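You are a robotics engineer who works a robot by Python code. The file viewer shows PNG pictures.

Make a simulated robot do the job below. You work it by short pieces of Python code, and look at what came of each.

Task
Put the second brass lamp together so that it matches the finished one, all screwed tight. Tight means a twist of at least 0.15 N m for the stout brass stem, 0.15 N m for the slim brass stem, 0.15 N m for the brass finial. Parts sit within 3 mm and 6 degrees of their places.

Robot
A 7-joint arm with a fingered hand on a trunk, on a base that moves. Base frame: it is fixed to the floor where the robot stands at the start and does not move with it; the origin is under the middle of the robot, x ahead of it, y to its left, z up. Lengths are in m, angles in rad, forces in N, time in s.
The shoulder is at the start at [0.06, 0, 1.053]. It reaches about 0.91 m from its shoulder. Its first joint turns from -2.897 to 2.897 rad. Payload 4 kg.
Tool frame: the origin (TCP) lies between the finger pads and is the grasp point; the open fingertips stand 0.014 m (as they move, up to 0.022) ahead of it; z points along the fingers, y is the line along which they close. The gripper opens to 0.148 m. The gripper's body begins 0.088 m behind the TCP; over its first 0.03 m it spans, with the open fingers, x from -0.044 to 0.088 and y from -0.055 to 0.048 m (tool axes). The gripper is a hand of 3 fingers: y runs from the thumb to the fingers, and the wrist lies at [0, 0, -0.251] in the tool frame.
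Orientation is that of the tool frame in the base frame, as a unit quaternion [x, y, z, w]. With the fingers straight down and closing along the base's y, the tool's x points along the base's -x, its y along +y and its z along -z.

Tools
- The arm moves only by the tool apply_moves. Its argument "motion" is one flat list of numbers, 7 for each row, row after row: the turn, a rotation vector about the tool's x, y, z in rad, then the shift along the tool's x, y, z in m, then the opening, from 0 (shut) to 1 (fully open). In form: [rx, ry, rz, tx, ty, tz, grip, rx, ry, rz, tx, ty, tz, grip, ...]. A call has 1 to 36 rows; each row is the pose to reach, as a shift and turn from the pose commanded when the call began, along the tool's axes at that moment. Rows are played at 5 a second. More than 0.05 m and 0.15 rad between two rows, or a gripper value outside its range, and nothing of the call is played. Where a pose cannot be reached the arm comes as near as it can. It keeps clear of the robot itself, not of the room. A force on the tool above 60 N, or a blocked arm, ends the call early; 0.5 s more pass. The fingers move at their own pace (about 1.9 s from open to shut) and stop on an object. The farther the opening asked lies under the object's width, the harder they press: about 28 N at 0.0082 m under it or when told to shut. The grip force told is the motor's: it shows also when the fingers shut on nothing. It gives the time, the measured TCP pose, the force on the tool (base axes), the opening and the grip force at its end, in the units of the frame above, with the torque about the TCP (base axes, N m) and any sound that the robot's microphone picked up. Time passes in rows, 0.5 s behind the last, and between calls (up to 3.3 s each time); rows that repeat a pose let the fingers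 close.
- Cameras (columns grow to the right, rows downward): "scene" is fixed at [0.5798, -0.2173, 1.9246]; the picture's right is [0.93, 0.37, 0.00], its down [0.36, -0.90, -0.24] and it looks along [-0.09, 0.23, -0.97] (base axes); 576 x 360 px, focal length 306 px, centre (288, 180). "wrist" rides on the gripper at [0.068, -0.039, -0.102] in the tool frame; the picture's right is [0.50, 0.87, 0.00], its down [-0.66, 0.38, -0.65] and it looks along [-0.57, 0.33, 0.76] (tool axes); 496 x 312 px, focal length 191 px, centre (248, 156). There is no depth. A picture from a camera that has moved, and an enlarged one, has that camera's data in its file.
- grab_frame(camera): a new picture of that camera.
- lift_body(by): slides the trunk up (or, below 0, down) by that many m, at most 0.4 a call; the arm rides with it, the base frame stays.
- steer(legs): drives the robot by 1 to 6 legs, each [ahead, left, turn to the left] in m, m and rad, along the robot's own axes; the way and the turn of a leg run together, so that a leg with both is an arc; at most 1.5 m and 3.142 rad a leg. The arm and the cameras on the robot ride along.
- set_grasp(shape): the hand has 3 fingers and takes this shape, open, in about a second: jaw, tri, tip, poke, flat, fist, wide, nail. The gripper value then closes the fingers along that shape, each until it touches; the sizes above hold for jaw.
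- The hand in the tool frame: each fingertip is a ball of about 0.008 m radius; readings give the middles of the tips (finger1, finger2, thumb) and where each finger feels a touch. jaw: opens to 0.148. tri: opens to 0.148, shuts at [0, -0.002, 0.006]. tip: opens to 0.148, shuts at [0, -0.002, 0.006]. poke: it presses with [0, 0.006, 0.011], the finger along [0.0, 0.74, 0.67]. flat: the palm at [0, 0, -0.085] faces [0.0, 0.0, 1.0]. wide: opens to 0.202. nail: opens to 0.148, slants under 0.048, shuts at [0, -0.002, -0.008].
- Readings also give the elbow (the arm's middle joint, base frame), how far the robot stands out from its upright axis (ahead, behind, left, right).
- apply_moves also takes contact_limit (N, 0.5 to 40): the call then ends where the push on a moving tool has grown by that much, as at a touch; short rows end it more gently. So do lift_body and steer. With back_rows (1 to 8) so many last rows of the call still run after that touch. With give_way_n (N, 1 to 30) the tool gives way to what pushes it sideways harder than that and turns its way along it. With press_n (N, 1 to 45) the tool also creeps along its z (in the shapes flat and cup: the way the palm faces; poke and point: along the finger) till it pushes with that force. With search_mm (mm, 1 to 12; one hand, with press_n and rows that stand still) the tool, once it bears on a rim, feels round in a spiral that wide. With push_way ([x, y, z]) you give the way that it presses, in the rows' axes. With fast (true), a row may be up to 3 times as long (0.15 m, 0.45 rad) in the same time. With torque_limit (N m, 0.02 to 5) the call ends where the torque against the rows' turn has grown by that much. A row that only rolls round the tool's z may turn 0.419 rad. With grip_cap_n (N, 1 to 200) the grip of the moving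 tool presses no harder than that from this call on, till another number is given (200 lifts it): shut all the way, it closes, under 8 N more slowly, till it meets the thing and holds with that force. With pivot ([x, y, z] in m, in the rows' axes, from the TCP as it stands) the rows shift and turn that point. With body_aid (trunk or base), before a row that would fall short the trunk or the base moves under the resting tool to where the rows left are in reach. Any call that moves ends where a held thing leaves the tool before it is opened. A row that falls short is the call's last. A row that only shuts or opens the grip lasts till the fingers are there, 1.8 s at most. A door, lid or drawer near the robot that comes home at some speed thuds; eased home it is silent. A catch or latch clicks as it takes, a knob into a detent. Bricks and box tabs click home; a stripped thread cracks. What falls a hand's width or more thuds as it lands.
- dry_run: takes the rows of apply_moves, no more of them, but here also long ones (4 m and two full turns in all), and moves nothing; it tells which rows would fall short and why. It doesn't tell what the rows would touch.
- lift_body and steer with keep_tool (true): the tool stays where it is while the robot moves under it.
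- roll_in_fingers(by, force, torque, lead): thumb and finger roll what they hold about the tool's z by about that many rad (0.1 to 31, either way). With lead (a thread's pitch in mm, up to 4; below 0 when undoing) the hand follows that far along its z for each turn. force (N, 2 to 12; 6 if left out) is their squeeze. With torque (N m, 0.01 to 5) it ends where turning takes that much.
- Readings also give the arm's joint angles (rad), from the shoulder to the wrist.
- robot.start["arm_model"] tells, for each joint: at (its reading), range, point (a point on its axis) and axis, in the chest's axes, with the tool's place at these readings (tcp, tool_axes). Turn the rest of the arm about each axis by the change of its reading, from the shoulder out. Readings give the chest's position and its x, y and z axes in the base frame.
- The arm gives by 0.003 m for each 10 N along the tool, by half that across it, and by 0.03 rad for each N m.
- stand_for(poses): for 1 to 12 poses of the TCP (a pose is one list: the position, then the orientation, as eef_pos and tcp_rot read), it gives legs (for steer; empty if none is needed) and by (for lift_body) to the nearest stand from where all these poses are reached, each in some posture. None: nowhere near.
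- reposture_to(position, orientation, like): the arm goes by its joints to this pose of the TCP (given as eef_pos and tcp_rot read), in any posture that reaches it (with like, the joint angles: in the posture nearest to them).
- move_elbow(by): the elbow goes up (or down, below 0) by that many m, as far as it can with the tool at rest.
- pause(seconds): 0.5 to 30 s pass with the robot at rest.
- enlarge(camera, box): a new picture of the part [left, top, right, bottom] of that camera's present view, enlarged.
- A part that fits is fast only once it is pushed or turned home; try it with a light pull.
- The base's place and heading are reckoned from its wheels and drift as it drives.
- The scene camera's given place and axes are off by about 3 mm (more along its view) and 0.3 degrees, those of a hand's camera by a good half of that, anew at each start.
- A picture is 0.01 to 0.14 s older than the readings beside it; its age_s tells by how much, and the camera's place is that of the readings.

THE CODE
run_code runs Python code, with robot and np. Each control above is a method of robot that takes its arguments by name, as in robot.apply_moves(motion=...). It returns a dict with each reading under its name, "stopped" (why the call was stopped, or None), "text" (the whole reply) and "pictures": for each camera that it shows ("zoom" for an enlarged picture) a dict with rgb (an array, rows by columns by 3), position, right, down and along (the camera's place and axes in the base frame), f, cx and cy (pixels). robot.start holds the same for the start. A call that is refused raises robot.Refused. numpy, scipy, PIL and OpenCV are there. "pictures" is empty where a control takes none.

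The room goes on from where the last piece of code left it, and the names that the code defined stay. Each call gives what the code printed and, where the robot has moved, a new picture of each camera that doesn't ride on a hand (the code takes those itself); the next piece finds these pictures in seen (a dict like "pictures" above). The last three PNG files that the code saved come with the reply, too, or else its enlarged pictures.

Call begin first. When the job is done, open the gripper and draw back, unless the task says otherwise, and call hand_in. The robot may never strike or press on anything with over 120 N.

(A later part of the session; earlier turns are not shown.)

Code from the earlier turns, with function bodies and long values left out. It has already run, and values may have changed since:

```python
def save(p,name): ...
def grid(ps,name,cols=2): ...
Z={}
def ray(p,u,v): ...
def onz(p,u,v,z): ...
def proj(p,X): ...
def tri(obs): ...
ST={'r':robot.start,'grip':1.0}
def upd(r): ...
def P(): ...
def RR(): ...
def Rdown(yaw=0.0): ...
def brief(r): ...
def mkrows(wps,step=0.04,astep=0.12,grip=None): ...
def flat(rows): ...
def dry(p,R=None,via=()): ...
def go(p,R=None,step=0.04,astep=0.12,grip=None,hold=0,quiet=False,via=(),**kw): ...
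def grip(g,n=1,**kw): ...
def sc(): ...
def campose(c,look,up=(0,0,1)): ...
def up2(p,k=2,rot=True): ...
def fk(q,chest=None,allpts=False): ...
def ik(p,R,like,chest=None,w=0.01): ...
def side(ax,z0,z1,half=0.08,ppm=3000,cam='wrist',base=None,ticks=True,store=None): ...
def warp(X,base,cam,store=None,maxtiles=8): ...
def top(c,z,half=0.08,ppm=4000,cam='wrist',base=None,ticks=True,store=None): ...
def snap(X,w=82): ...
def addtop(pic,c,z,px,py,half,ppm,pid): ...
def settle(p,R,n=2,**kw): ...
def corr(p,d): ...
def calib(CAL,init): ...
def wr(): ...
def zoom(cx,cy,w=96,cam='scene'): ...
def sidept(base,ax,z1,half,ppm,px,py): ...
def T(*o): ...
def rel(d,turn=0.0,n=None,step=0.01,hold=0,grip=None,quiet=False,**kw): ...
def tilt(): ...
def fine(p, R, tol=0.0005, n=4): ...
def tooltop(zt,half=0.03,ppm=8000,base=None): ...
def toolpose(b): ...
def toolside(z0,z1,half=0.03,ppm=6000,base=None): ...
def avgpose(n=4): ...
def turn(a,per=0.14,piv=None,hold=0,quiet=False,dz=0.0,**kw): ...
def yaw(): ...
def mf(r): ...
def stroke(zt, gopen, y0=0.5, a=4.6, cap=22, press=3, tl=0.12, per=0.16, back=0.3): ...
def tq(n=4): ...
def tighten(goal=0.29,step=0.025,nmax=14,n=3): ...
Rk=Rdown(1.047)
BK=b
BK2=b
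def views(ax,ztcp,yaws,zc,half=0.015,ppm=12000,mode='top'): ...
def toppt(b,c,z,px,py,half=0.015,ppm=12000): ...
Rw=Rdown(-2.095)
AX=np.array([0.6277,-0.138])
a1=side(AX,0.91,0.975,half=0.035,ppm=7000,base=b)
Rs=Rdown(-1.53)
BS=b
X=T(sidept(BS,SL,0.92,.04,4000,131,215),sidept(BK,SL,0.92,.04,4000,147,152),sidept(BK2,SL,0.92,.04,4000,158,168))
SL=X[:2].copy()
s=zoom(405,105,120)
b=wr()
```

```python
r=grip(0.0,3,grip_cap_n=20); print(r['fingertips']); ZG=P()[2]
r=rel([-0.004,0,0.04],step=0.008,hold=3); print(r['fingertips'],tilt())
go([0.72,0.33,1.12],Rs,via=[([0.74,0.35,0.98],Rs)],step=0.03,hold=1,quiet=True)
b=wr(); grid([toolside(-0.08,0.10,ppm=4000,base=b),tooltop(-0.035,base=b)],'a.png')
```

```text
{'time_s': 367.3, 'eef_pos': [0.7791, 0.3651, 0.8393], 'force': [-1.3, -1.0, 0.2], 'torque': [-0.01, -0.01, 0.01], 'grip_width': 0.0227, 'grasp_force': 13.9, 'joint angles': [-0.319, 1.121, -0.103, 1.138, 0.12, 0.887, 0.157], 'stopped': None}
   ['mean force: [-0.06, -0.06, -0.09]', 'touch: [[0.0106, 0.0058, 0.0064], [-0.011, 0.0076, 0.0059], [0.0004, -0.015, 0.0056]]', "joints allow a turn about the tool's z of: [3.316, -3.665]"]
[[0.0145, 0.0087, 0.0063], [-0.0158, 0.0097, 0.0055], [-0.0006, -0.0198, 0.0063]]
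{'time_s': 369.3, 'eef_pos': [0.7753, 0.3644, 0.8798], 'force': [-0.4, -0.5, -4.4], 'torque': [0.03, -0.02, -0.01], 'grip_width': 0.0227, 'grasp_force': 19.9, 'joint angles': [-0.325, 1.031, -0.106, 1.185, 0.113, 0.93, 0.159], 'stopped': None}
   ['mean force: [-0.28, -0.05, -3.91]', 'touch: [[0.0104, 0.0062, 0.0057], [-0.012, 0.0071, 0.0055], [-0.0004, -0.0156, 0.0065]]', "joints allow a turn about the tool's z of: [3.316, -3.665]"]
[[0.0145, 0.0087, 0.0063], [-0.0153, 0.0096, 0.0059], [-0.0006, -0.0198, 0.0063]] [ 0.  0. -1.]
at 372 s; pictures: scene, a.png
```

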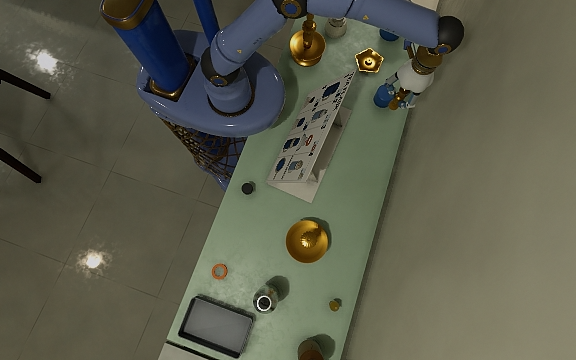

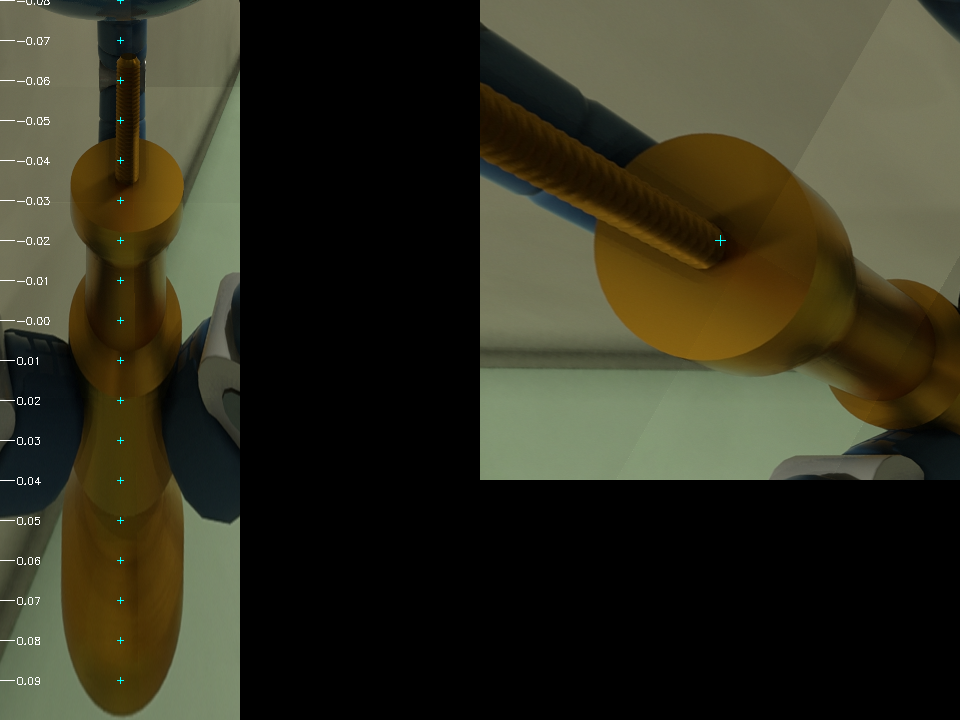

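```python
offt=np.array([-0.0005,-0.0009,0])
def at(yw,z): R=Rdown(yw); return np.array([AX[0],AX[1],z])-R.apply(offt),R
p,R=at(-1.27,1.08); go(p,R,via=[([0.70,0.0,1.12],Rs)],step=0.03,hold=1,quiet=True)
p,R=at(-1.27,1.021); go(p,R,step=0.01,hold=3,quiet=True); rel([0,0,0],hold=1,quiet=True); print((P()-p)*1000)
b=wr(); a1=toolside(0.0,0.16,half=0.035,ppm=5000,base=b)
turn(-1.57,piv=offt,hold=3,quiet=True); rel([0,0,0],hold=1,quiet=True); p,R=at(0.3,1.021); print((P()-p)*1000,yaw(),ST['r']['joint angles'])
b=wr(); a2=toolside(0.0,0.16,half=0.035,ppm=5000,base=b)
grid([a1,a2],'a.png')
```

```text
[ 0.08854967 -0.04420321 -0.6       ]
[ 0.14363643 -1.21204274  1.1       ] 0.29906265486398664 [0.773, 0.688, 0.124, 1.37, -0.084, 1.093, -2.505]
at 383 s; pictures: scene, a.png
```

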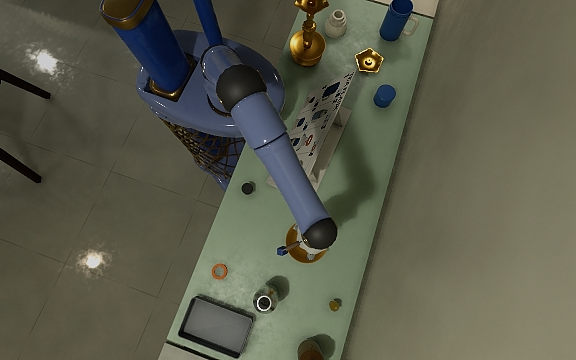

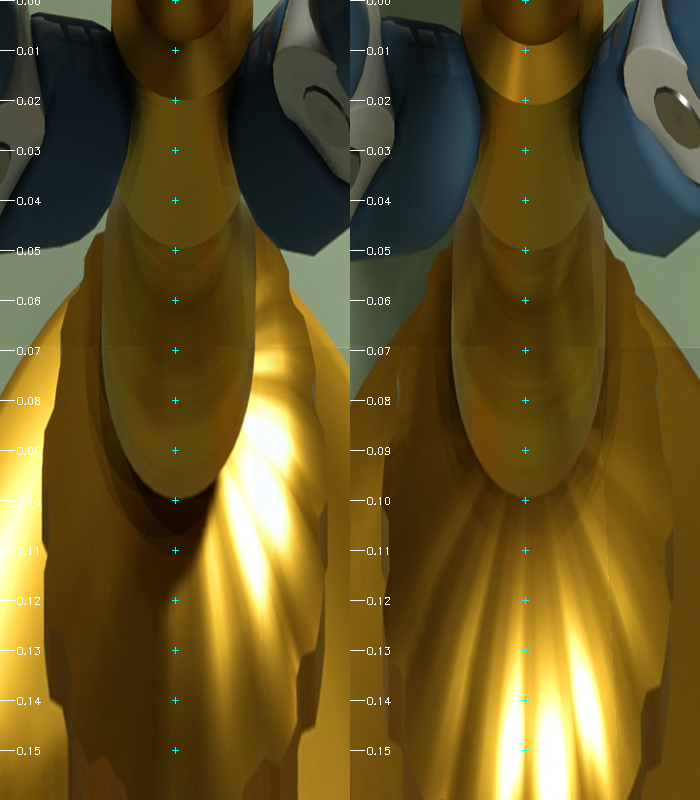

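```python
rel([-0.0004,-0.0004,0],hold=1,quiet=True)
r=rel([0,0,-0.012],step=0.0006,contact_limit=4,hold=2)
print(tq(2),P())
r=rel([0,0,-0.003],step=0.0004,contact_limit=5,hold=2)
print(tq(2),P())
```

```text
{'time_s': 386.9, 'eef_pos': [0.6269, -0.1382, 1.0125], 'force': [-2.5, 1.7, -5.0], 'torque': [-0.01, 0.01, -0.02], 'grip_width': 0.0228, 'grasp_force': 20.5, 'joint angles': [0.773, 0.698, 0.124, 1.384, -0.087, 1.07, -2.503], 'stopped': "stopped in row 16: the force on the tool changed by as much as was asked; the commanded pose now lies on the row's line, as far along as the tool got"}
   ['touch: [[0.0114, 0.0053, 0.0058], [-0.0116, 0.0069, 0.0061], [0.0, -0.0151, 0.0058]]', "joints allow a turn about the tool's z of: [6.109, -1.047]", "stopped in row 16: the force on the tool changed by as much as was asked; the commanded pose now lies on the row's line, as far along as the tool got"]
(array([-0.04 ,  0.015, -0.01 ]), array([-2.765,  1.62 , -4.16 ])) [ 0.6269 -0.1382  1.0125]
{'time_s': 390.1, 'eef_pos': [0.6269, -0.1381, 1.0122], 'force': [-3.3, 0.6, -0.6], 'torque': [-0.04, 0.05, 0.03], 'grip_width': 0.0226, 'grasp_force': 20.3, 'joint angles': [0.773, 0.698, 0.124, 1.386, -0.087, 1.066, -2.503], 'stopped': None}
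   ['mean force: [-2.38, 0.1, -0.09]', 'touch: [[0.0118, 0.0061, 0.0055], [-0.0119, 0.0068, 0.0057], [-0.0002, -0.0158, 0.0059]]', "joints allow a turn about the tool's z of: [6.109, -1.047]"]
(array([-0.035,  0.045,  0.005]), array([-2.58 , -0.02 ,  0.495])) [ 0.6269 -0.1381  1.0122]
at 391 s; pictures: scene
```

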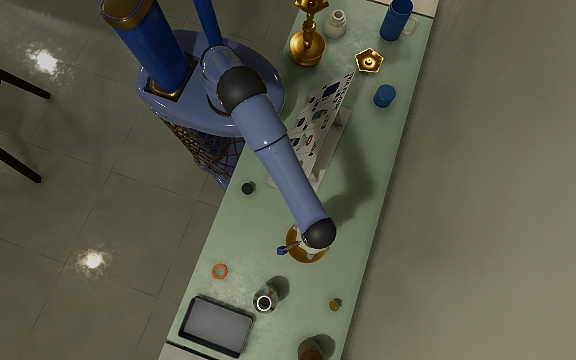

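```python
rel([-0.0006,0,0.0],hold=3,quiet=True); print(tq(1),P())
offt=np.array([-0.0005,-0.0012,0]); log=[(yaw(),P())]
for i in range(2):
    r=turn(2.1,piv=offt,press_n=3,torque_limit=0.12,hold=2); log.append((yaw(),P()))
    if r['stopped']: break
print(log, np.mean([l[1] for l in log],0))
b=wr(); grid([up2(b,1),toolside(-0.08,0.13,ppm=3500,base=b)],'a.png')
```

```text
(array([-0.02, -0.01, -0.01]), array([-0.91,  0.2 ,  0.31])) [ 0.6268 -0.1381  1.0121]
{'time_s': 396.1, 'eef_pos': [0.628, -0.1394, 1.0125], 'force': [-0.8, -1.4, -1.2], 'torque': [-0.01, 0.0, 0.01], 'grip_width': 0.0226, 'grasp_force': 19.7, 'joint angles': [0.494, 0.721, -0.318, 1.375, 0.239, 1.086, -0.621], 'stopped': None}
   ['mean force: [-0.45, -0.5, -0.36]', 'touch: [[0.0123, 0.0055, 0.0063], [-0.0128, 0.0061, 0.0065], [-0.0004, -0.0144, 0.0063]]', "joints allow a turn about the tool's z of: [4.014, -3.142]"]
{'time_s': 399.7, 'eef_pos': [0.6263, -0.1399, 1.0106], 'force': [-0.8, 0.9, 0.1], 'torque': [-0.01, 0.0, 0.01], 'grip_width': 0.023, 'grasp_force': 20.0, 'joint angles': [0.257, 0.822, -0.74, 1.375, 0.574, 1.168, 1.264], 'stopped': None}
   ['mean force: [-1.58, 0.69, -1.05]', 'touch: [[0.0122, 0.0053, 0.0059], [-0.0122, 0.0062, 0.006], [-0.0001, -0.0148, 0.0059]]', "joints allow a turn about the tool's z of: [1.92, -5.236]"]
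[(np.float64(0.2990641275071512), array([ 0.6268, -0.1381,  1.0121])), (np.float64(-1.7989901061649993), array([ 0.628 , -0.1394,  1.0125])), (np.float64(2.3861639044727263), array([ 0.6263, -0.1399,  1.0106]))] [ 0.62703333 -0.13913333  1.01173333]
at 400 s; pictures: scene, a.png
```

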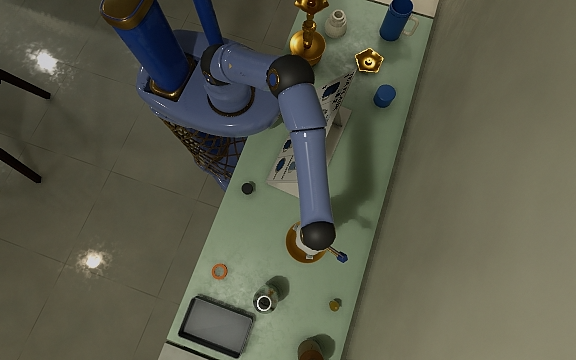

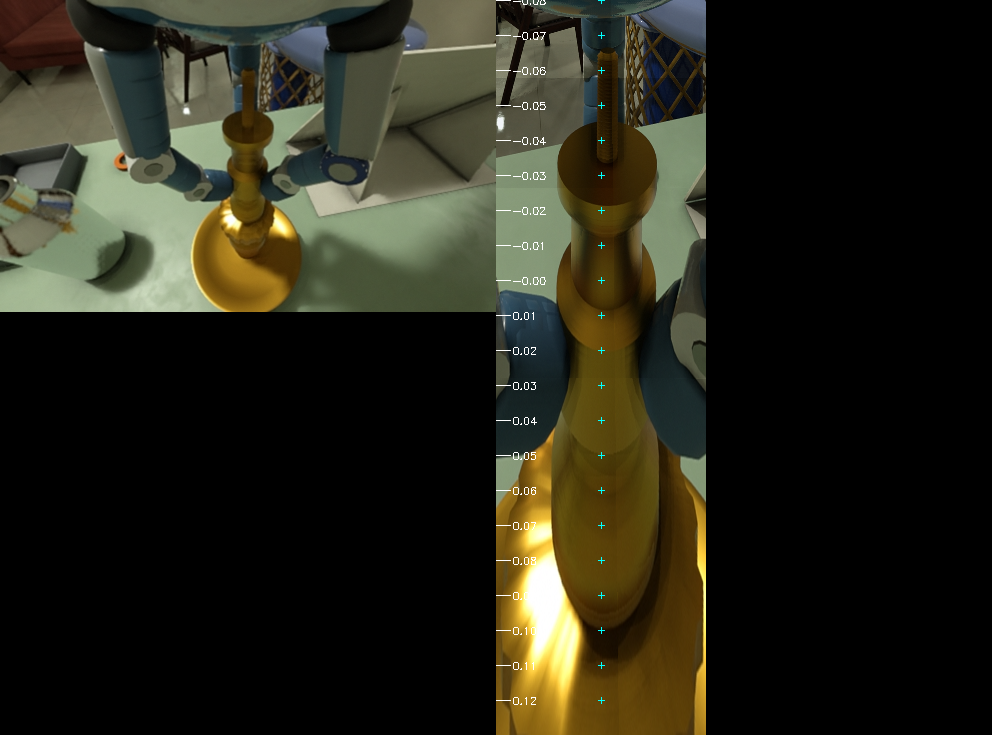

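```python
for i in range(3):
    r=rel([0,0,0.001],hold=3,quiet=True); print(r['eef_pos'],r['mean force'])
r=rel([0,0,-0.002],hold=3,quiet=True); print(r['eef_pos'],r['mean force'])
```

```text
[0.6263, -0.1399, 1.0107] [-0.58, 0.41, -1.77]
[0.6263, -0.1399, 1.0109] [-0.87, 0.82, -4.8]
[0.6264, -0.1399, 1.0111] [-1.16, 1.13, -7.58]
[0.6263, -0.1397, 1.0109] [-0.78, -1.39, -3.5]
at 405 s; pictures: scene
```

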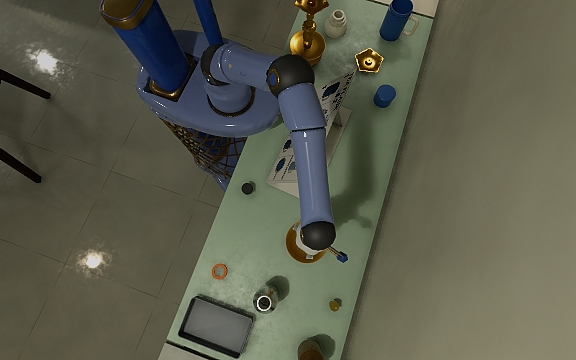

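```python
AX=np.array([0.6268,-0.139]); zt=1.0105
for i in range(4):
    r=stroke(zt,0.33,y0=0.3,a=4.4,cap=20); zt-=0.0012
    if r['stopped']: break
b=wr(); grid([up2(b,1),toolside(-0.08,0.13,ppm=3500,base=b)],'a.png')
```

```text
start [ 0.6276 -0.1396  1.0086] [0.07, -0.35, 0.07] end [0.6281, -0.1382, 1.0074] F [-1.3, 1.8, 3.2] T [0.04, 0.03, 0.01] yaw 2.18 w 0.0235 q [0.248, 0.826, -0.745, 1.384, 0.583, 1.155, 1.464]
start [ 0.628  -0.1386  1.0085] [0.2, 0.22, 0.24] end [0.627, -0.1396, 1.0066] F [0.2, 0.1, 3.2] T [-0.01, 0.04, -0.01] yaw 2.18 w 0.0255 q [0.258, 0.819, -0.723, 1.388, 0.56, 1.145, 1.484]
start [ 0.6264 -0.1384  1.0085] [0.12, -0.15, 0.14] end [0.6264, -0.14, 1.0073] F [3.7, -0.8, 2.5] T [0.08, -0.04, 0.0] yaw 2.18 w 0.0224 q [0.281, 0.805, -0.679, 1.386, 0.522, 1.133, 1.508]
start [ 0.6262 -0.1389  1.0054] [0.09, -0.91, 0.08] end [0.6265, -0.1386, 1.0026] F [3.3, -2.8, 2.5] T [0.02, -0.04, 0.04] yaw 2.18 w 0.0254 q [0.304, 0.796, -0.642, 1.393, 0.504, 1.119, 1.508]
at 462 s; pictures: scene, a.png
```

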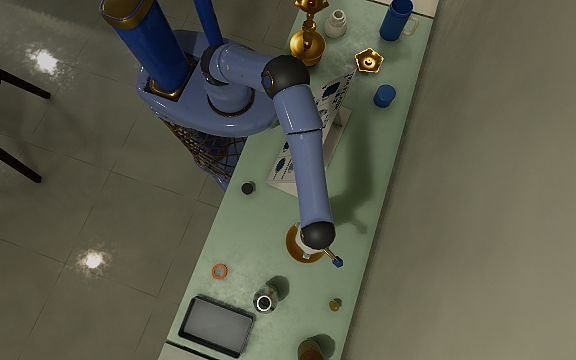

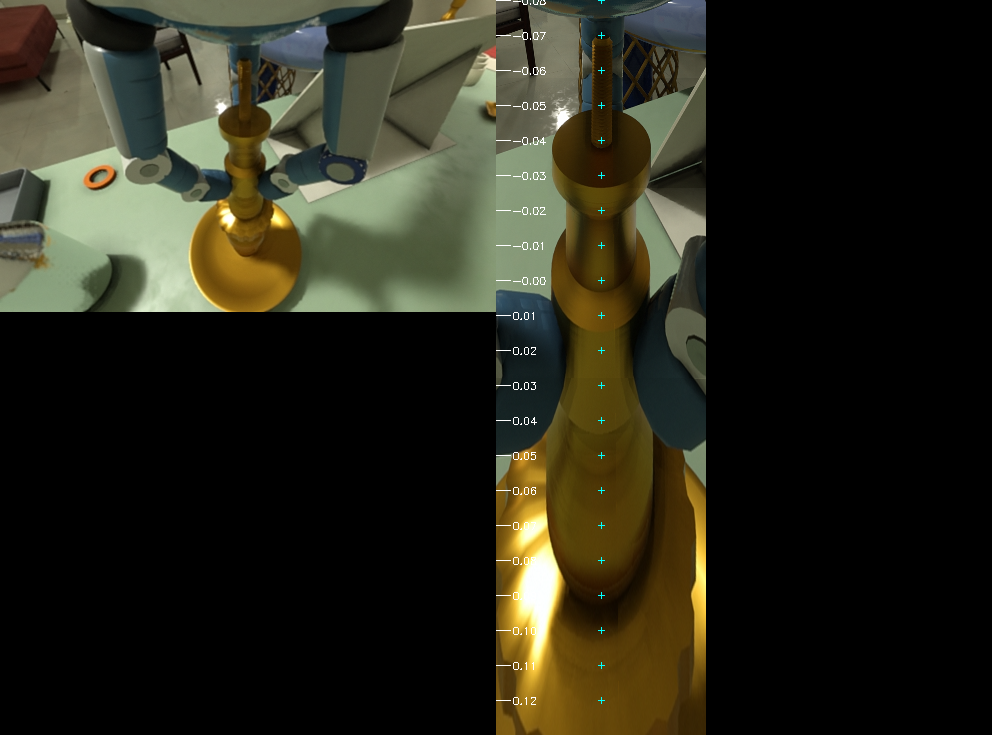

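```python
zt=1.0055
for i in range(4):
    r=stroke(zt,0.33,y0=0.3,a=4.4,cap=22); zt-=0.001
    if r['stopped']: break
b=wr(); grid([up2(b,1),toolside(-0.08,0.13,ppm=3500,base=b)],'a.png')
```

```text
{'time_s': 476.8, 'eef_pos': [0.6269, -0.1393, 1.0036], 'force': [-0.6, -0.9, 1.2], 'torque': [-0.01, 0.0, 0.03], 'grip_width': 0.0243, 'grasp_force': 21.8, 'joint angles': [0.326, 0.787, -0.597, 1.388, 0.461, 1.11, 1.391], 'stopped': 'stopped in row 28: the torque grew by the amount asked; the commanded pose is now the measured one'}
   ['touch: [[0.0123, 0.009, 0.0049], [-0.0119, 0.0071, 0.005], [-0.0005, -0.0128, 0.0051]]', "joints allow a turn about the tool's z of: [1.92, -5.236]", 'stopped in row 28: the torque grew by the amount asked; the commanded pose is now the measured one']
start [ 0.6261 -0.1399  1.0044] [-0.18, 0.29, 0.14] end [0.6269, -0.1393, 1.0036] F [-0.6, -0.9, 1.2] T [-0.01, 0.0, 0.03] yaw 2.33 w 0.0243 q [0.326, 0.787, -0.597, 1.388, 0.461, 1.11, 1.391]
at 477 s; pictures: scene, a.png
```

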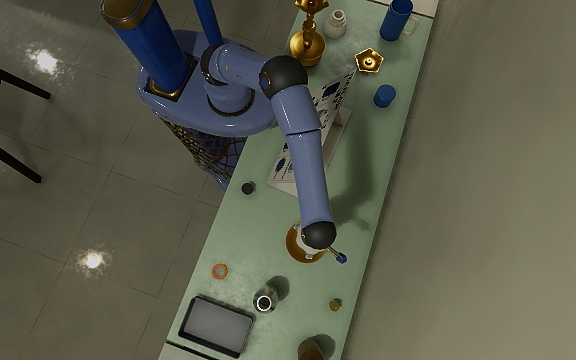

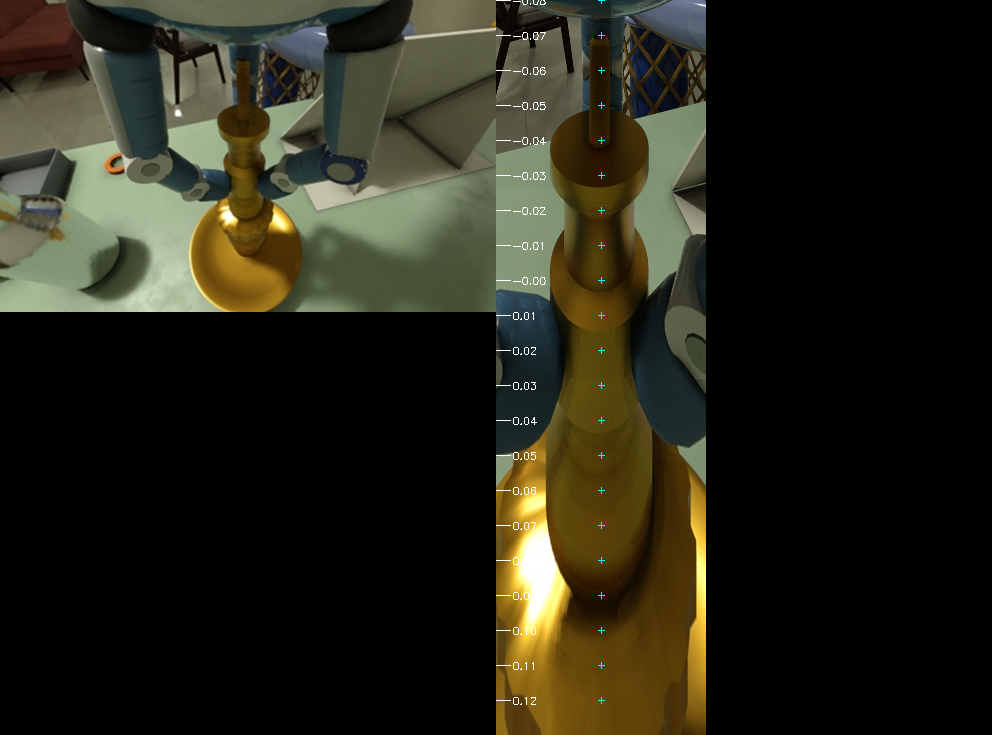

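```python
grip(0.0,3,grip_cap_n=30); print(tq(3))
tighten(goal=0.28,step=0.04,nmax=14,n=4)
```

```text
{'time_s': 477.8, 'eef_pos': [0.6271, -0.1391, 1.0034], 'force': [1.2, -1.5, 0.1], 'torque': [-0.05, 0.08, 0.05], 'grip_width': 0.0248, 'grasp_force': 28.2, 'joint angles': [0.326, 0.787, -0.597, 1.388, 0.461, 1.11, 1.391], 'stopped': None}
   ['mean force: [0.31, -0.13, 0.64]', 'touch: [[0.0123, 0.0079, 0.0047], [-0.0118, 0.0084, 0.004], [-0.0002, -0.013, 0.0044]]', "joints allow a turn about the tool's z of: [1.92, -5.236]"]
(array([-0.02333333,  0.02666667,  0.05      ]), array([0.75666667, 0.36666667, 0.37      ]))
0.040 yaw 2.294 Tz 0.180 [0.   0.01] [1.1 2.9 2.8] [] None
0.080 yaw 2.257 Tz 0.182 [-0.01  0.04] [2.4 1.2 2.6] [] None
0.120 yaw 2.219 Tz 0.218 [-0.02  0.02] [2.3 1.3 2.7] [] None
0.160 yaw 2.177 Tz 0.225 [-0.    0.01] [2.2 1.4 0.8] [] None
0.200 yaw 2.140 Tz 0.232 [-0.01  0.03] [0.4 0.8 2.8] [] None
0.240 yaw 2.103 Tz 0.255 [ 0.01 -0.  ] [2.6 1.3 2.9] [] None
0.280 yaw 2.057 Tz 0.288 [-0.02 -0.02] [1.2 3.9 1.1] [] None
at 498 s; pictures: scene
```

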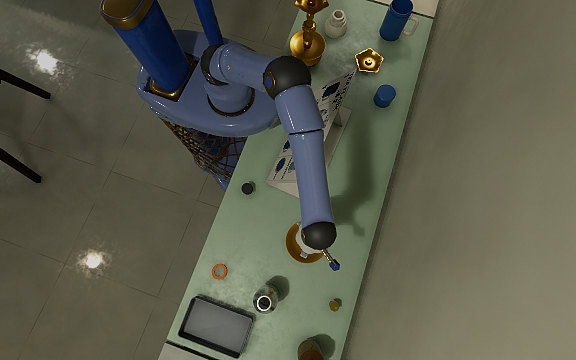

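```python
turn(-0.07,quiet=True,hold=1); print(tq(2))
grip(0.33,2); rel([0,0,0.13],step=0.02,quiet=True)
go([AX[0],AX[1],1.16],Rdown(-2.095),hold=2,quiet=True)
go([0.61,0.63,1.15],Rdown(-0.6),via=[([0.66,0.25,1.17],Rdown(-1.3))],quiet=True); print(ST['r']['elbow'])
BW=np.array([0.604,0.65])
go([BW[0],BW[1],0.93],Rdown(-0.524),step=0.03,hold=3); rel([0,0,0],hold=1,quiet=True); print(ST['r']['elbow'])
b=wr(); BB=b; grid([up2(b,1),top(BW,0.803,half=0.07,ppm=4000,base=b)],'a.png')
for u,v in [(195,25),(403,30),(302,92)]: print(onz(Z['ref'],u,v,1.06).round(4))
```

```text
(array([-0.015,  0.025,  0.085]), array([2.225, 0.46 , 2.94 ]))
{'time_s': 501.6, 'eef_pos': [0.6277, -0.1391, 1.0025], 'force': [-0.8, 0.4, -0.4], 'torque': [-0.01, 0.02, -0.01], 'grip_width': 0.0499, 'grasp_force': 0.0, 'joint angles': [0.304, 0.805, -0.641, 1.382, 0.496, 1.122, 1.58], 'stopped': None}
   ['mean force: [0.87, 0.12, 1.34]', "joints allow a turn about the tool's z of: [1.745, -5.411]"]
[0.4036, 0.3806, 1.367]
{'time_s': 514.3, 'eef_pos': [0.6047, 0.6506, 0.928], 'force': [-0.2, 0.5, 0.6], 'torque': [0.01, 0.03, 0.02], 'grip_width': 0.0496, 'grasp_force': 0.2, 'joint angles': [-0.691, 0.981, 0.278, 1.148, -0.264, 1.047, -0.063], 'stopped': None}
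   ['mean force: [0.3, 0.19, -0.56]', "joints allow a turn about the tool's z of: [3.665, -3.316]"]
[0.4309, 0.4091, 1.3105]
[0.2926 0.5683 1.06  ]
[0.4035 0.6085 1.06  ]
[0.3649 0.5481 1.06  ]
at 515 s; pictures: scene, a.png
```

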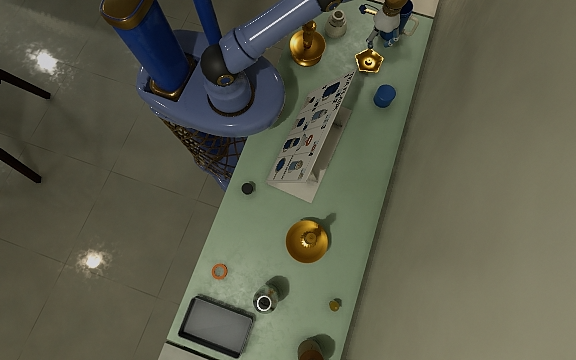

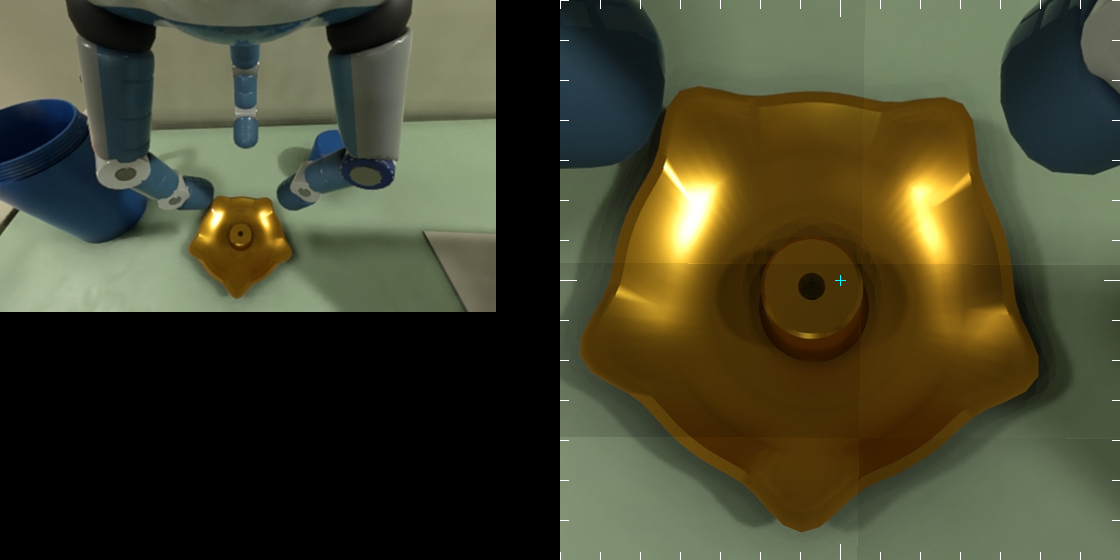

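```python
BW2=np.array([0.6025,0.657])
go([BW2[0],BW2[1],0.93],Rk,astep=0.14,quiet=True); grip(0.26,2)
go([BW2[0],BW2[1],0.85],Rk,step=0.02,hold=3,quiet=True); rel([0,0,0],hold=1,quiet=True); brief(ST['r']); print(ST['r']['elbow'])
b=wr(); BB2=b; grid([up2(b,1),top(BW2,0.803,half=0.02,ppm=10000,base=b)],'a.png')
```

```text
{'time_s': 518.8, 'eef_pos': [0.6016, 0.6562, 0.9308], 'force': [0.0, -0.1, 0.2], 'torque': [-0.02, -0.01, 0.02], 'grip_width': 0.0379, 'grasp_force': 0.0, 'joint angles': [-0.555, 1.045, 0.583, 1.129, -0.557, 1.115, -1.478], 'stopped': None}
   ['mean force: [0.08, 0.08, 0.07]', "joints allow a turn about the tool's z of: [5.061, -1.745]"]
{'time_s': 521.0, 'eef_pos': [0.6028, 0.6559, 0.8485], 'force': [0.2, 0.2, -0.3], 'torque': [-0.01, -0.01, 0.0], 'grip_width': 0.0387, 'grasp_force': 0.1, 'joint angles': [-0.576, 1.178, 0.534, 1.122, -0.597, 0.988, -1.463], 'stopped': None}
   ['mean force: [-0.02, -0.09, -0.06]', "joints allow a turn about the tool's z of: [5.061, -1.745]"]
[0.4702, 0.4017, 1.2528]
at 521 s; pictures: scene, a.png
```

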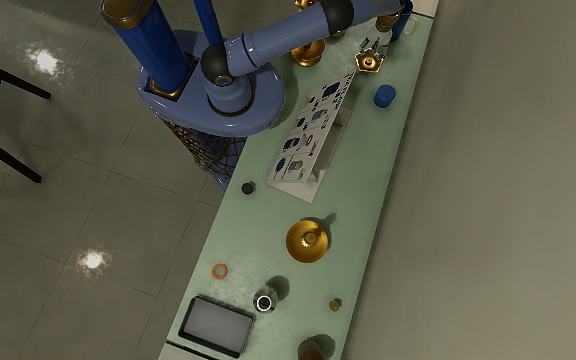

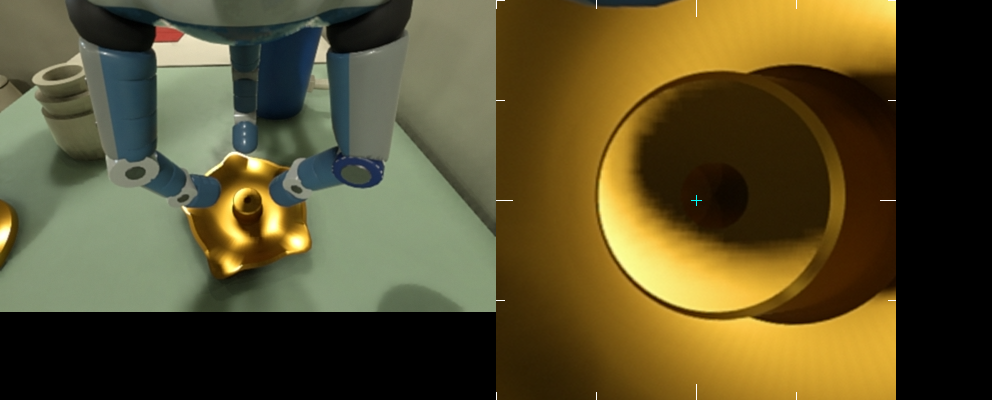

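```python
X=T(toppt(BB,BW,0.803,252,286,0.07,4000),toppt(BB2,BW2,0.803,715-496,195,0.02,10000))
rel([X[0]-P()[0],X[1]-P()[1],0.815-P()[2]],hold=1,quiet=True)
r=rel([0,0,-0.02],step=0.001,contact_limit=3.5); print(r['fingertips'],tilt())
b=wr(); grid([up2(b,1),tooltop(P()[2]-X[2],base=b)],'a.png')
```

```text
[0.6032 0.6569 0.8   ] res mm [np.float64(0.3), np.float64(0.3)]
{'time_s': 527.2, 'eef_pos': [0.6031, 0.6593, 0.7995], 'force': [-0.6, -1.2, 0.9], 'torque': [-0.02, 0.02, -0.02], 'grip_width': 0.0389, 'grasp_force': 0.0, 'joint angles': [-0.602, 1.29, 0.508, 1.049, -0.614, 0.939, -1.47], 'stopped': "stopped in row 20: the force on the tool changed by as much as was asked; the commanded pose now lies on the row's line, as far along as the tool got"}
   ['touch: [[0.0234, 0.0109, 0.0145], -, [-0.0052, -0.0289, 0.0151]]', "joints allow a turn about the tool's z of: [5.061, -1.745]", "stopped in row 20: the force on the tool changed by as much as was asked; the commanded pose now lies on the row's line, as far along as the tool got"]
[[0.0237, 0.0133, 0.0061], [-0.0233, 0.0135, 0.0063], [0.0002, -0.0271, 0.0063]] [ 0.  0. -1.]
at 527 s; pictures: scene, a.png
```

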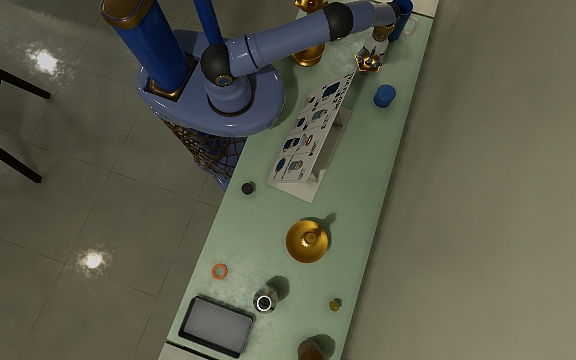

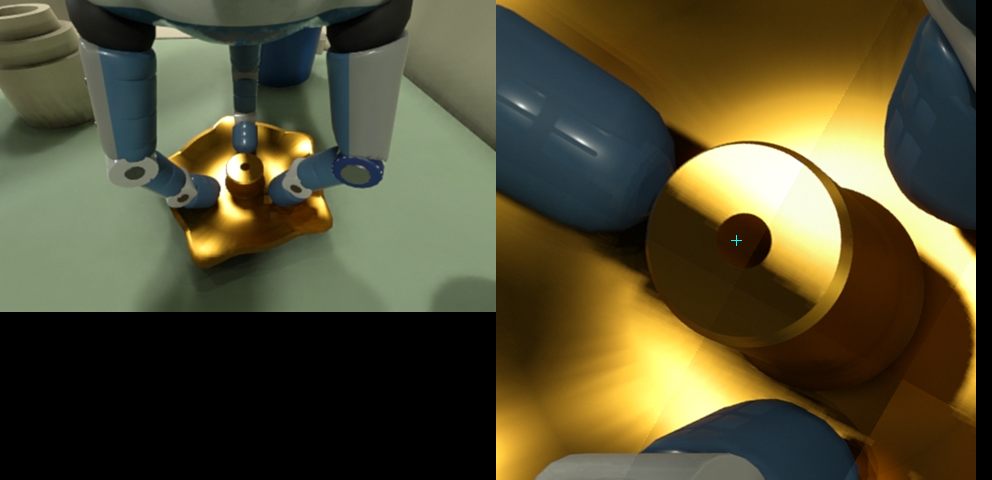

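```python
rel([0,0,0.001],quiet=True,hold=1)
r=grip(0.0,4,grip_cap_n=18); print(r['fingertips']); ZG=P()[2]
r=rel([0,0,0.04],step=0.008,hold=3); print(r['fingertips'],tilt())
b=wr(); grid([up2(b,1),tooltop(-0.001,base=b),tooltop(0.003,half=0.07,ppm=3400,base=b)],'a.png',3)
```

```text
{'time_s': 529.4, 'eef_pos': [0.6028, 0.6593, 0.7995], 'force': [0.8, 0.5, -0.5], 'torque': [-0.03, -0.02, 0.02], 'grip_width': 0.0196, 'grasp_force': 12.8, 'joint angles': [-0.602, 1.288, 0.508, 1.052, -0.614, 0.939, -1.468], 'stopped': None}
   ['mean force: [0.37, -0.31, 0.23]', 'touch: [[0.0124, 0.0076, 0.0064], [-0.0088, 0.0052, 0.0049], [0.0009, -0.0121, 0.0057]]', "joints allow a turn about the tool's z of: [5.061, -1.745]"]
[[0.0157, 0.0097, 0.0051], [-0.0138, 0.0098, 0.0055], [0.0007, -0.0176, 0.0066]]
{'time_s': 531.1, 'eef_pos': [0.6038, 0.6587, 0.8396], 'force': [-0.7, -0.1, -2.2], 'torque': [-0.01, 0.02, 0.0], 'grip_width': 0.0201, 'grasp_force': 18.3, 'joint angles': [-0.588, 1.206, 0.525, 1.089, -0.595, 0.986, -1.47], 'stopped': None}
   ['mean force: [0.04, -0.17, -3.35]', 'touch: [[0.0123, 0.0071, 0.0063], [-0.0087, 0.0063, 0.0045], [0.0008, -0.0123, 0.0059]]', "joints allow a turn about the tool's z of: [5.061, -1.745]"]
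[[0.0157, 0.0097, 0.0051], [-0.0135, 0.0075, 0.0046], [0.0007, -0.0176, 0.0066]] [ 0.  0. -1.]
at 531 s; pictures: scene, a.png
```

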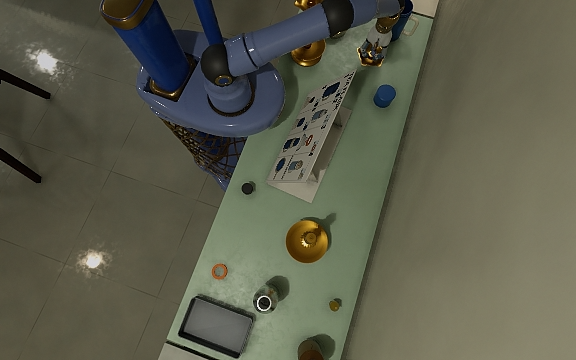

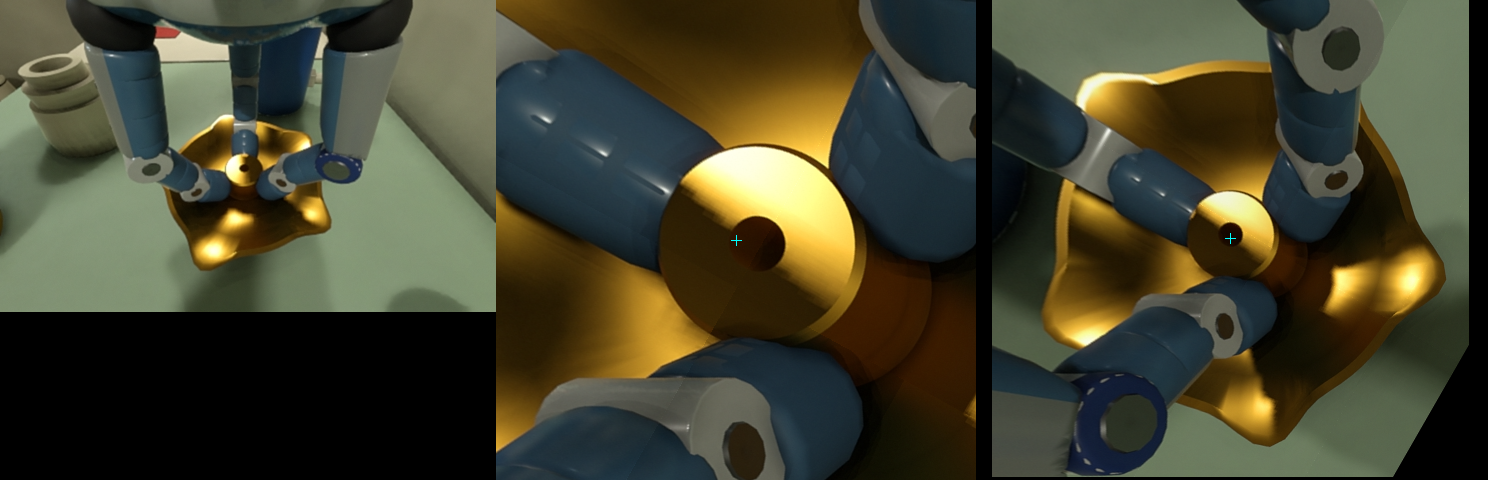

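```python
go([0.60,0.64,1.15],Rk,via=[([0.603,0.657,0.95],Rk)],step=0.025,quiet=True)
Rb=Rdown(-2.0)
go([0.66,0.2,1.16],Rdown(-0.8),step=0.025,quiet=True)
ims=[];PIC=[]
for yw,lat in ((-0.524,-0.085),(-2.0,0.085),(-2.0,-0.085)):
    R=Rdown(yw); p=np.array([AX[0],AX[1],1.15])+R.apply(np.array([-0.5,-0.866,0])*lat)
    go(p,R,step=0.025,hold=3,quiet=True); rel([0,0,0],hold=1,quiet=True)
    b=wr();PIC.append(b);ims.append(top(AX,1.072,half=0.015,ppm=12000,base=b))
grid(ims+[up2(b,1)],'a.png',4); brief(ST['r'])
```

```text
{'time_s': 550.6, 'eef_pos': [0.7111, -0.1321, 1.1502], 'force': [0.5, 0.2, -3.6], 'torque': [0.0, 0.0, -0.01], 'grip_width': 0.0198, 'grasp_force': 18.4, 'joint angles': [0.557, 0.923, -0.145, 0.534, 0.117, 1.691, -0.201], 'stopped': None}
   ['mean force: [-0.13, -0.12, -3.11]', 'touch: [[0.0139, 0.0054, 0.006], [-0.0101, 0.0051, 0.0045], [0.0001, -0.0126, 0.0054]]', "joints allow a turn about the tool's z of: [3.316, -2.967]"]
at 551 s; pictures: scene, a.png
```

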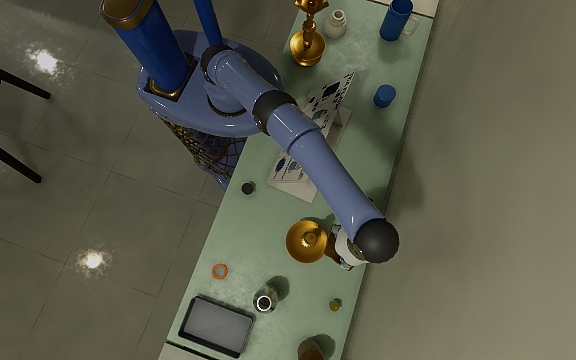

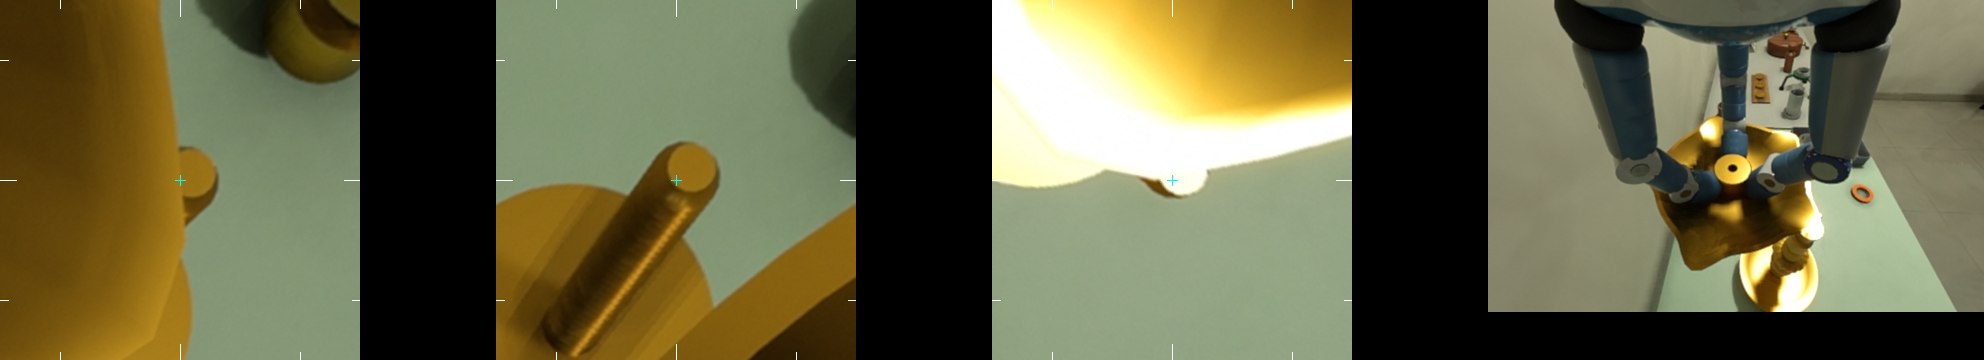

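```python
X=T(*[toppt(b,AX,1.072,*pp) for b,pp in zip(PIC,[(190,173),(196,167),(191,172)])])
AX2=X[:2].copy()
go([0.64,-0.139,1.14],Rb,step=0.02,hold=1,quiet=True)
b=wr(); a1=tooltop(0.0,base=b); a2=tooltop(0.003,half=0.07,ppm=3400,base=b)
grid([a1,a2],'a.png'); print(ST['r']['fingertips'])
```

```text
[ 0.6275 -0.14    1.0722] res mm [np.float64(0.3), np.float64(0.3), np.float64(0.1)]
[[0.0162, 0.009, 0.0059], [-0.0142, 0.007, 0.0043], [0.0002, -0.018, 0.0054]]
at 552 s; pictures: scene, a.png
```

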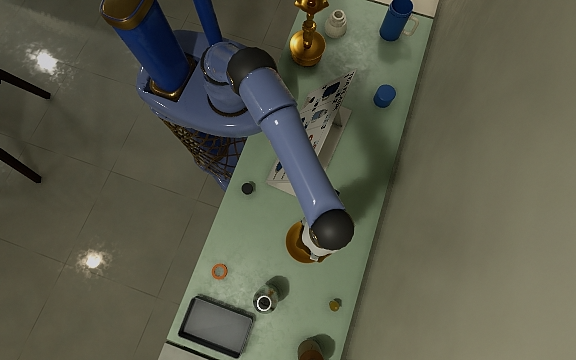

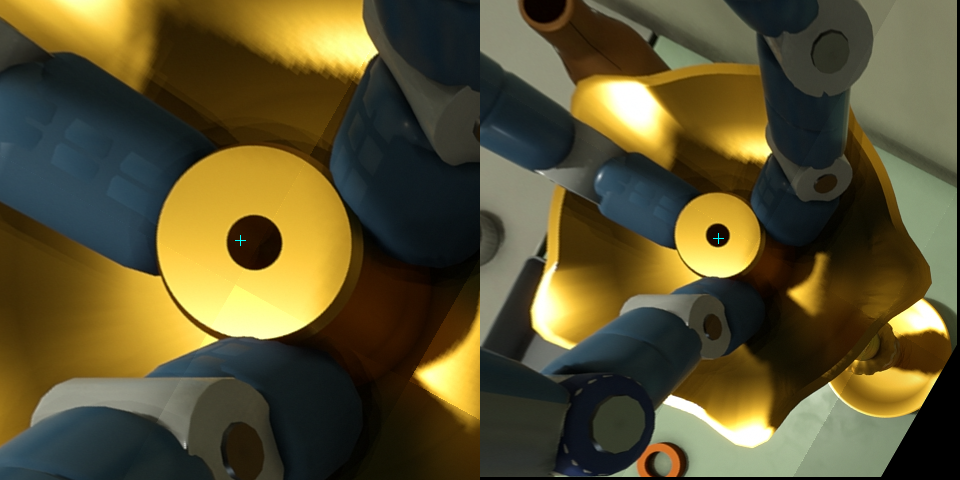

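```python
AXm=np.array([0.6272,-0.1393])
tgt=np.array([AXm[0],AXm[1],1.12])-Rb.apply([0.0018,-0.0003,0])
go(tgt,Rb,hold=3,quiet=True); E=[P()[:2]-tgt[:2]]
for k in range(3):
    rel([0,0,-0.006],hold=2,quiet=True); E.append(P()[:2]-tgt[:2])
E=np.array(E); print(E*1000,tilt(),P()); e=E.mean(0)
rel([-e[0],-e[1],-0.003],hold=1,quiet=True)
r=rel([0,0,-0.016],step=0.0007,contact_limit=3.5,hold=2); print(tq(2),P())
```

```text
[[-1.12372492 -1.33842058]
 [-0.22372492 -1.83842058]
 [ 1.67627508 -1.63842058]
 [ 1.57627508 -0.93842058]] [ 1.0e-04  7.2e-03 -1.0e+00] [ 0.6283 -0.142   1.1011]
{'time_s': 563.1, 'eef_pos': [0.6274, -0.1399, 1.0828], 'force': [-0.2, -0.1, -3.2], 'torque': [-0.02, -0.01, 0.01], 'grip_width': 0.02, 'grasp_force': 18.3, 'joint angles': [0.6, 0.634, -0.159, 1.272, 0.103, 1.246, -0.332], 'stopped': None}
   ['mean force: [0.09, -0.23, -2.95]', 'touch: [[0.0127, 0.0053, 0.0057], [-0.01, 0.0052, 0.0051], [0.0004, -0.0136, 0.0059]]', "joints allow a turn about the tool's z of: [3.665, -2.967]"]
(array([-0.03 ,  0.   , -0.015]), array([ 0.235, -0.08 , -3.065])) [ 0.6274 -0.1399  1.0829]
at 564 s; pictures: scene
```

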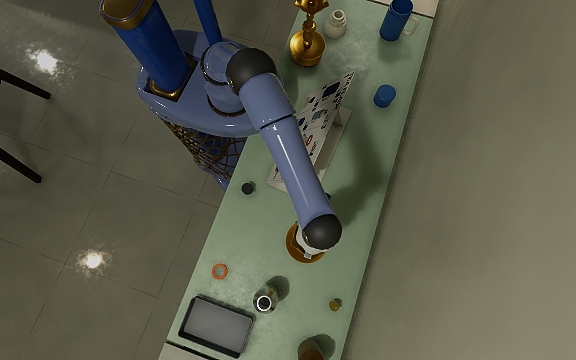

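```python
r=rel([0,0,-0.028],step=0.001,contact_limit=6,hold=2); print(tq(2),P())
b=wr(); grid([up2(b,1),tooltop(0.0,base=b)],'a.png')
```

```text
{'time_s': 569.3, 'eef_pos': [0.6261, -0.1409, 1.0635], 'force': [-0.7, -0.8, -0.8], 'torque': [0.02, 0.02, -0.02], 'grip_width': 0.02, 'grasp_force': 17.9, 'joint angles': [0.602, 0.651, -0.157, 1.304, 0.106, 1.199, -0.337], 'stopped': "stopped in row 23: the force on the tool changed by as much as was asked; the commanded pose now lies on the row's line, as far along as the tool got"}
   ['touch: [[0.0132, 0.0065, 0.0064], [-0.0101, 0.0052, 0.0051], [0.0014, -0.0129, 0.0061]]', "joints allow a turn about the tool's z of: [3.84, -3.142]", "stopped in row 23: the force on the tool changed by as much as was asked; the commanded pose now lies on the row's line, as far along as the tool got"]
(array([0.02 , 0.025, 0.01 ]), array([ 0.425, -0.53 , -1.205])) [ 0.6258 -0.1406  1.0644]
at 570 s; pictures: scene, a.png
```

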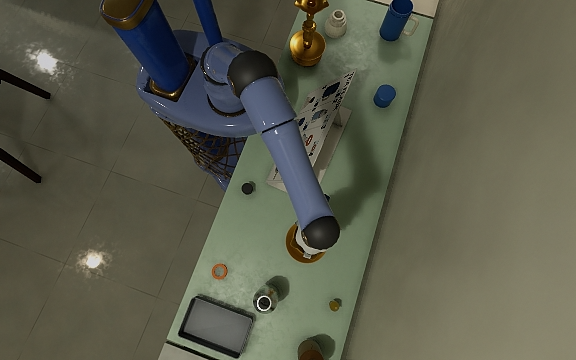

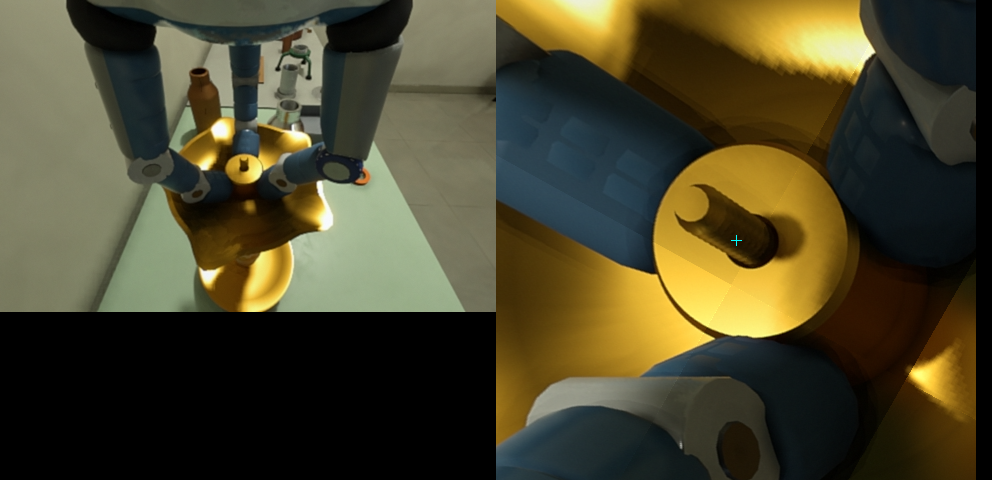

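```python
grip(0.22,2); rel([0,0,0.05],step=0.01,hold=1,quiet=True)
b=wr(); a1=top(AXm,1.062,half=0.07,ppm=3400,base=b)
go([0.63,0.08,1.2],Rdown(-1.53),via=[([0.627,-0.14,1.18],Rb)],quiet=True)
r=upd(robot.steer(legs=[[0.0,-0.33,0]])); brief(r); print(r['robot x, y, heading'],r['chest position'],r['elbow'])
grip(0.36,2)
b=wr(); grid([a1,up2(b,1)],'a.png')
```

```text
{'time_s': 571.6, 'eef_pos': [0.6259, -0.1406, 1.0641], 'force': [-0.3, 0.1, -0.5], 'torque': [0.0, 0.02, 0.0], 'grip_width': 0.0325, 'grasp_force': 0.1, 'joint angles': [0.6, 0.649, -0.157, 1.309, 0.106, 1.196, -0.335], 'stopped': None}
   ['mean force: [0.0, -0.04, 0.01]', "joints allow a turn about the tool's z of: [3.84, -3.142]"]
{'time_s': 577.8, 'eef_pos': [0.6337, -0.2487, 1.199], 'force': [-0.3, -0.6, -0.8], 'torque': [0.01, 0.0, -0.02], 'grip_width': 0.0325, 'grasp_force': 0.1, 'joint angles': [0.291, 0.243, -0.005, 1.506, -0.002, 1.389, -0.335], 'stopped': None}
[0.147, -0.1225, 0.006] [0.1498, -0.1233, 1.1531] [0.3219, -0.1547, 1.4705]
{'time_s': 578.7, 'eef_pos': [0.6335, -0.2486, 1.1987], 'force': [0.6, -0.9, -0.4], 'torque': [0.0, 0.03, 0.02], 'grip_width': 0.0525, 'grasp_force': 0.1, 'joint angles': [0.291, 0.243, -0.005, 1.506, -0.002, 1.389, -0.335], 'stopped': None}
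   ['mean force: [0.22, -0.01, -0.25]', "joints allow a turn about the tool's z of: [3.491, -2.793]"]
at 579 s; pictures: scene, a.png
```

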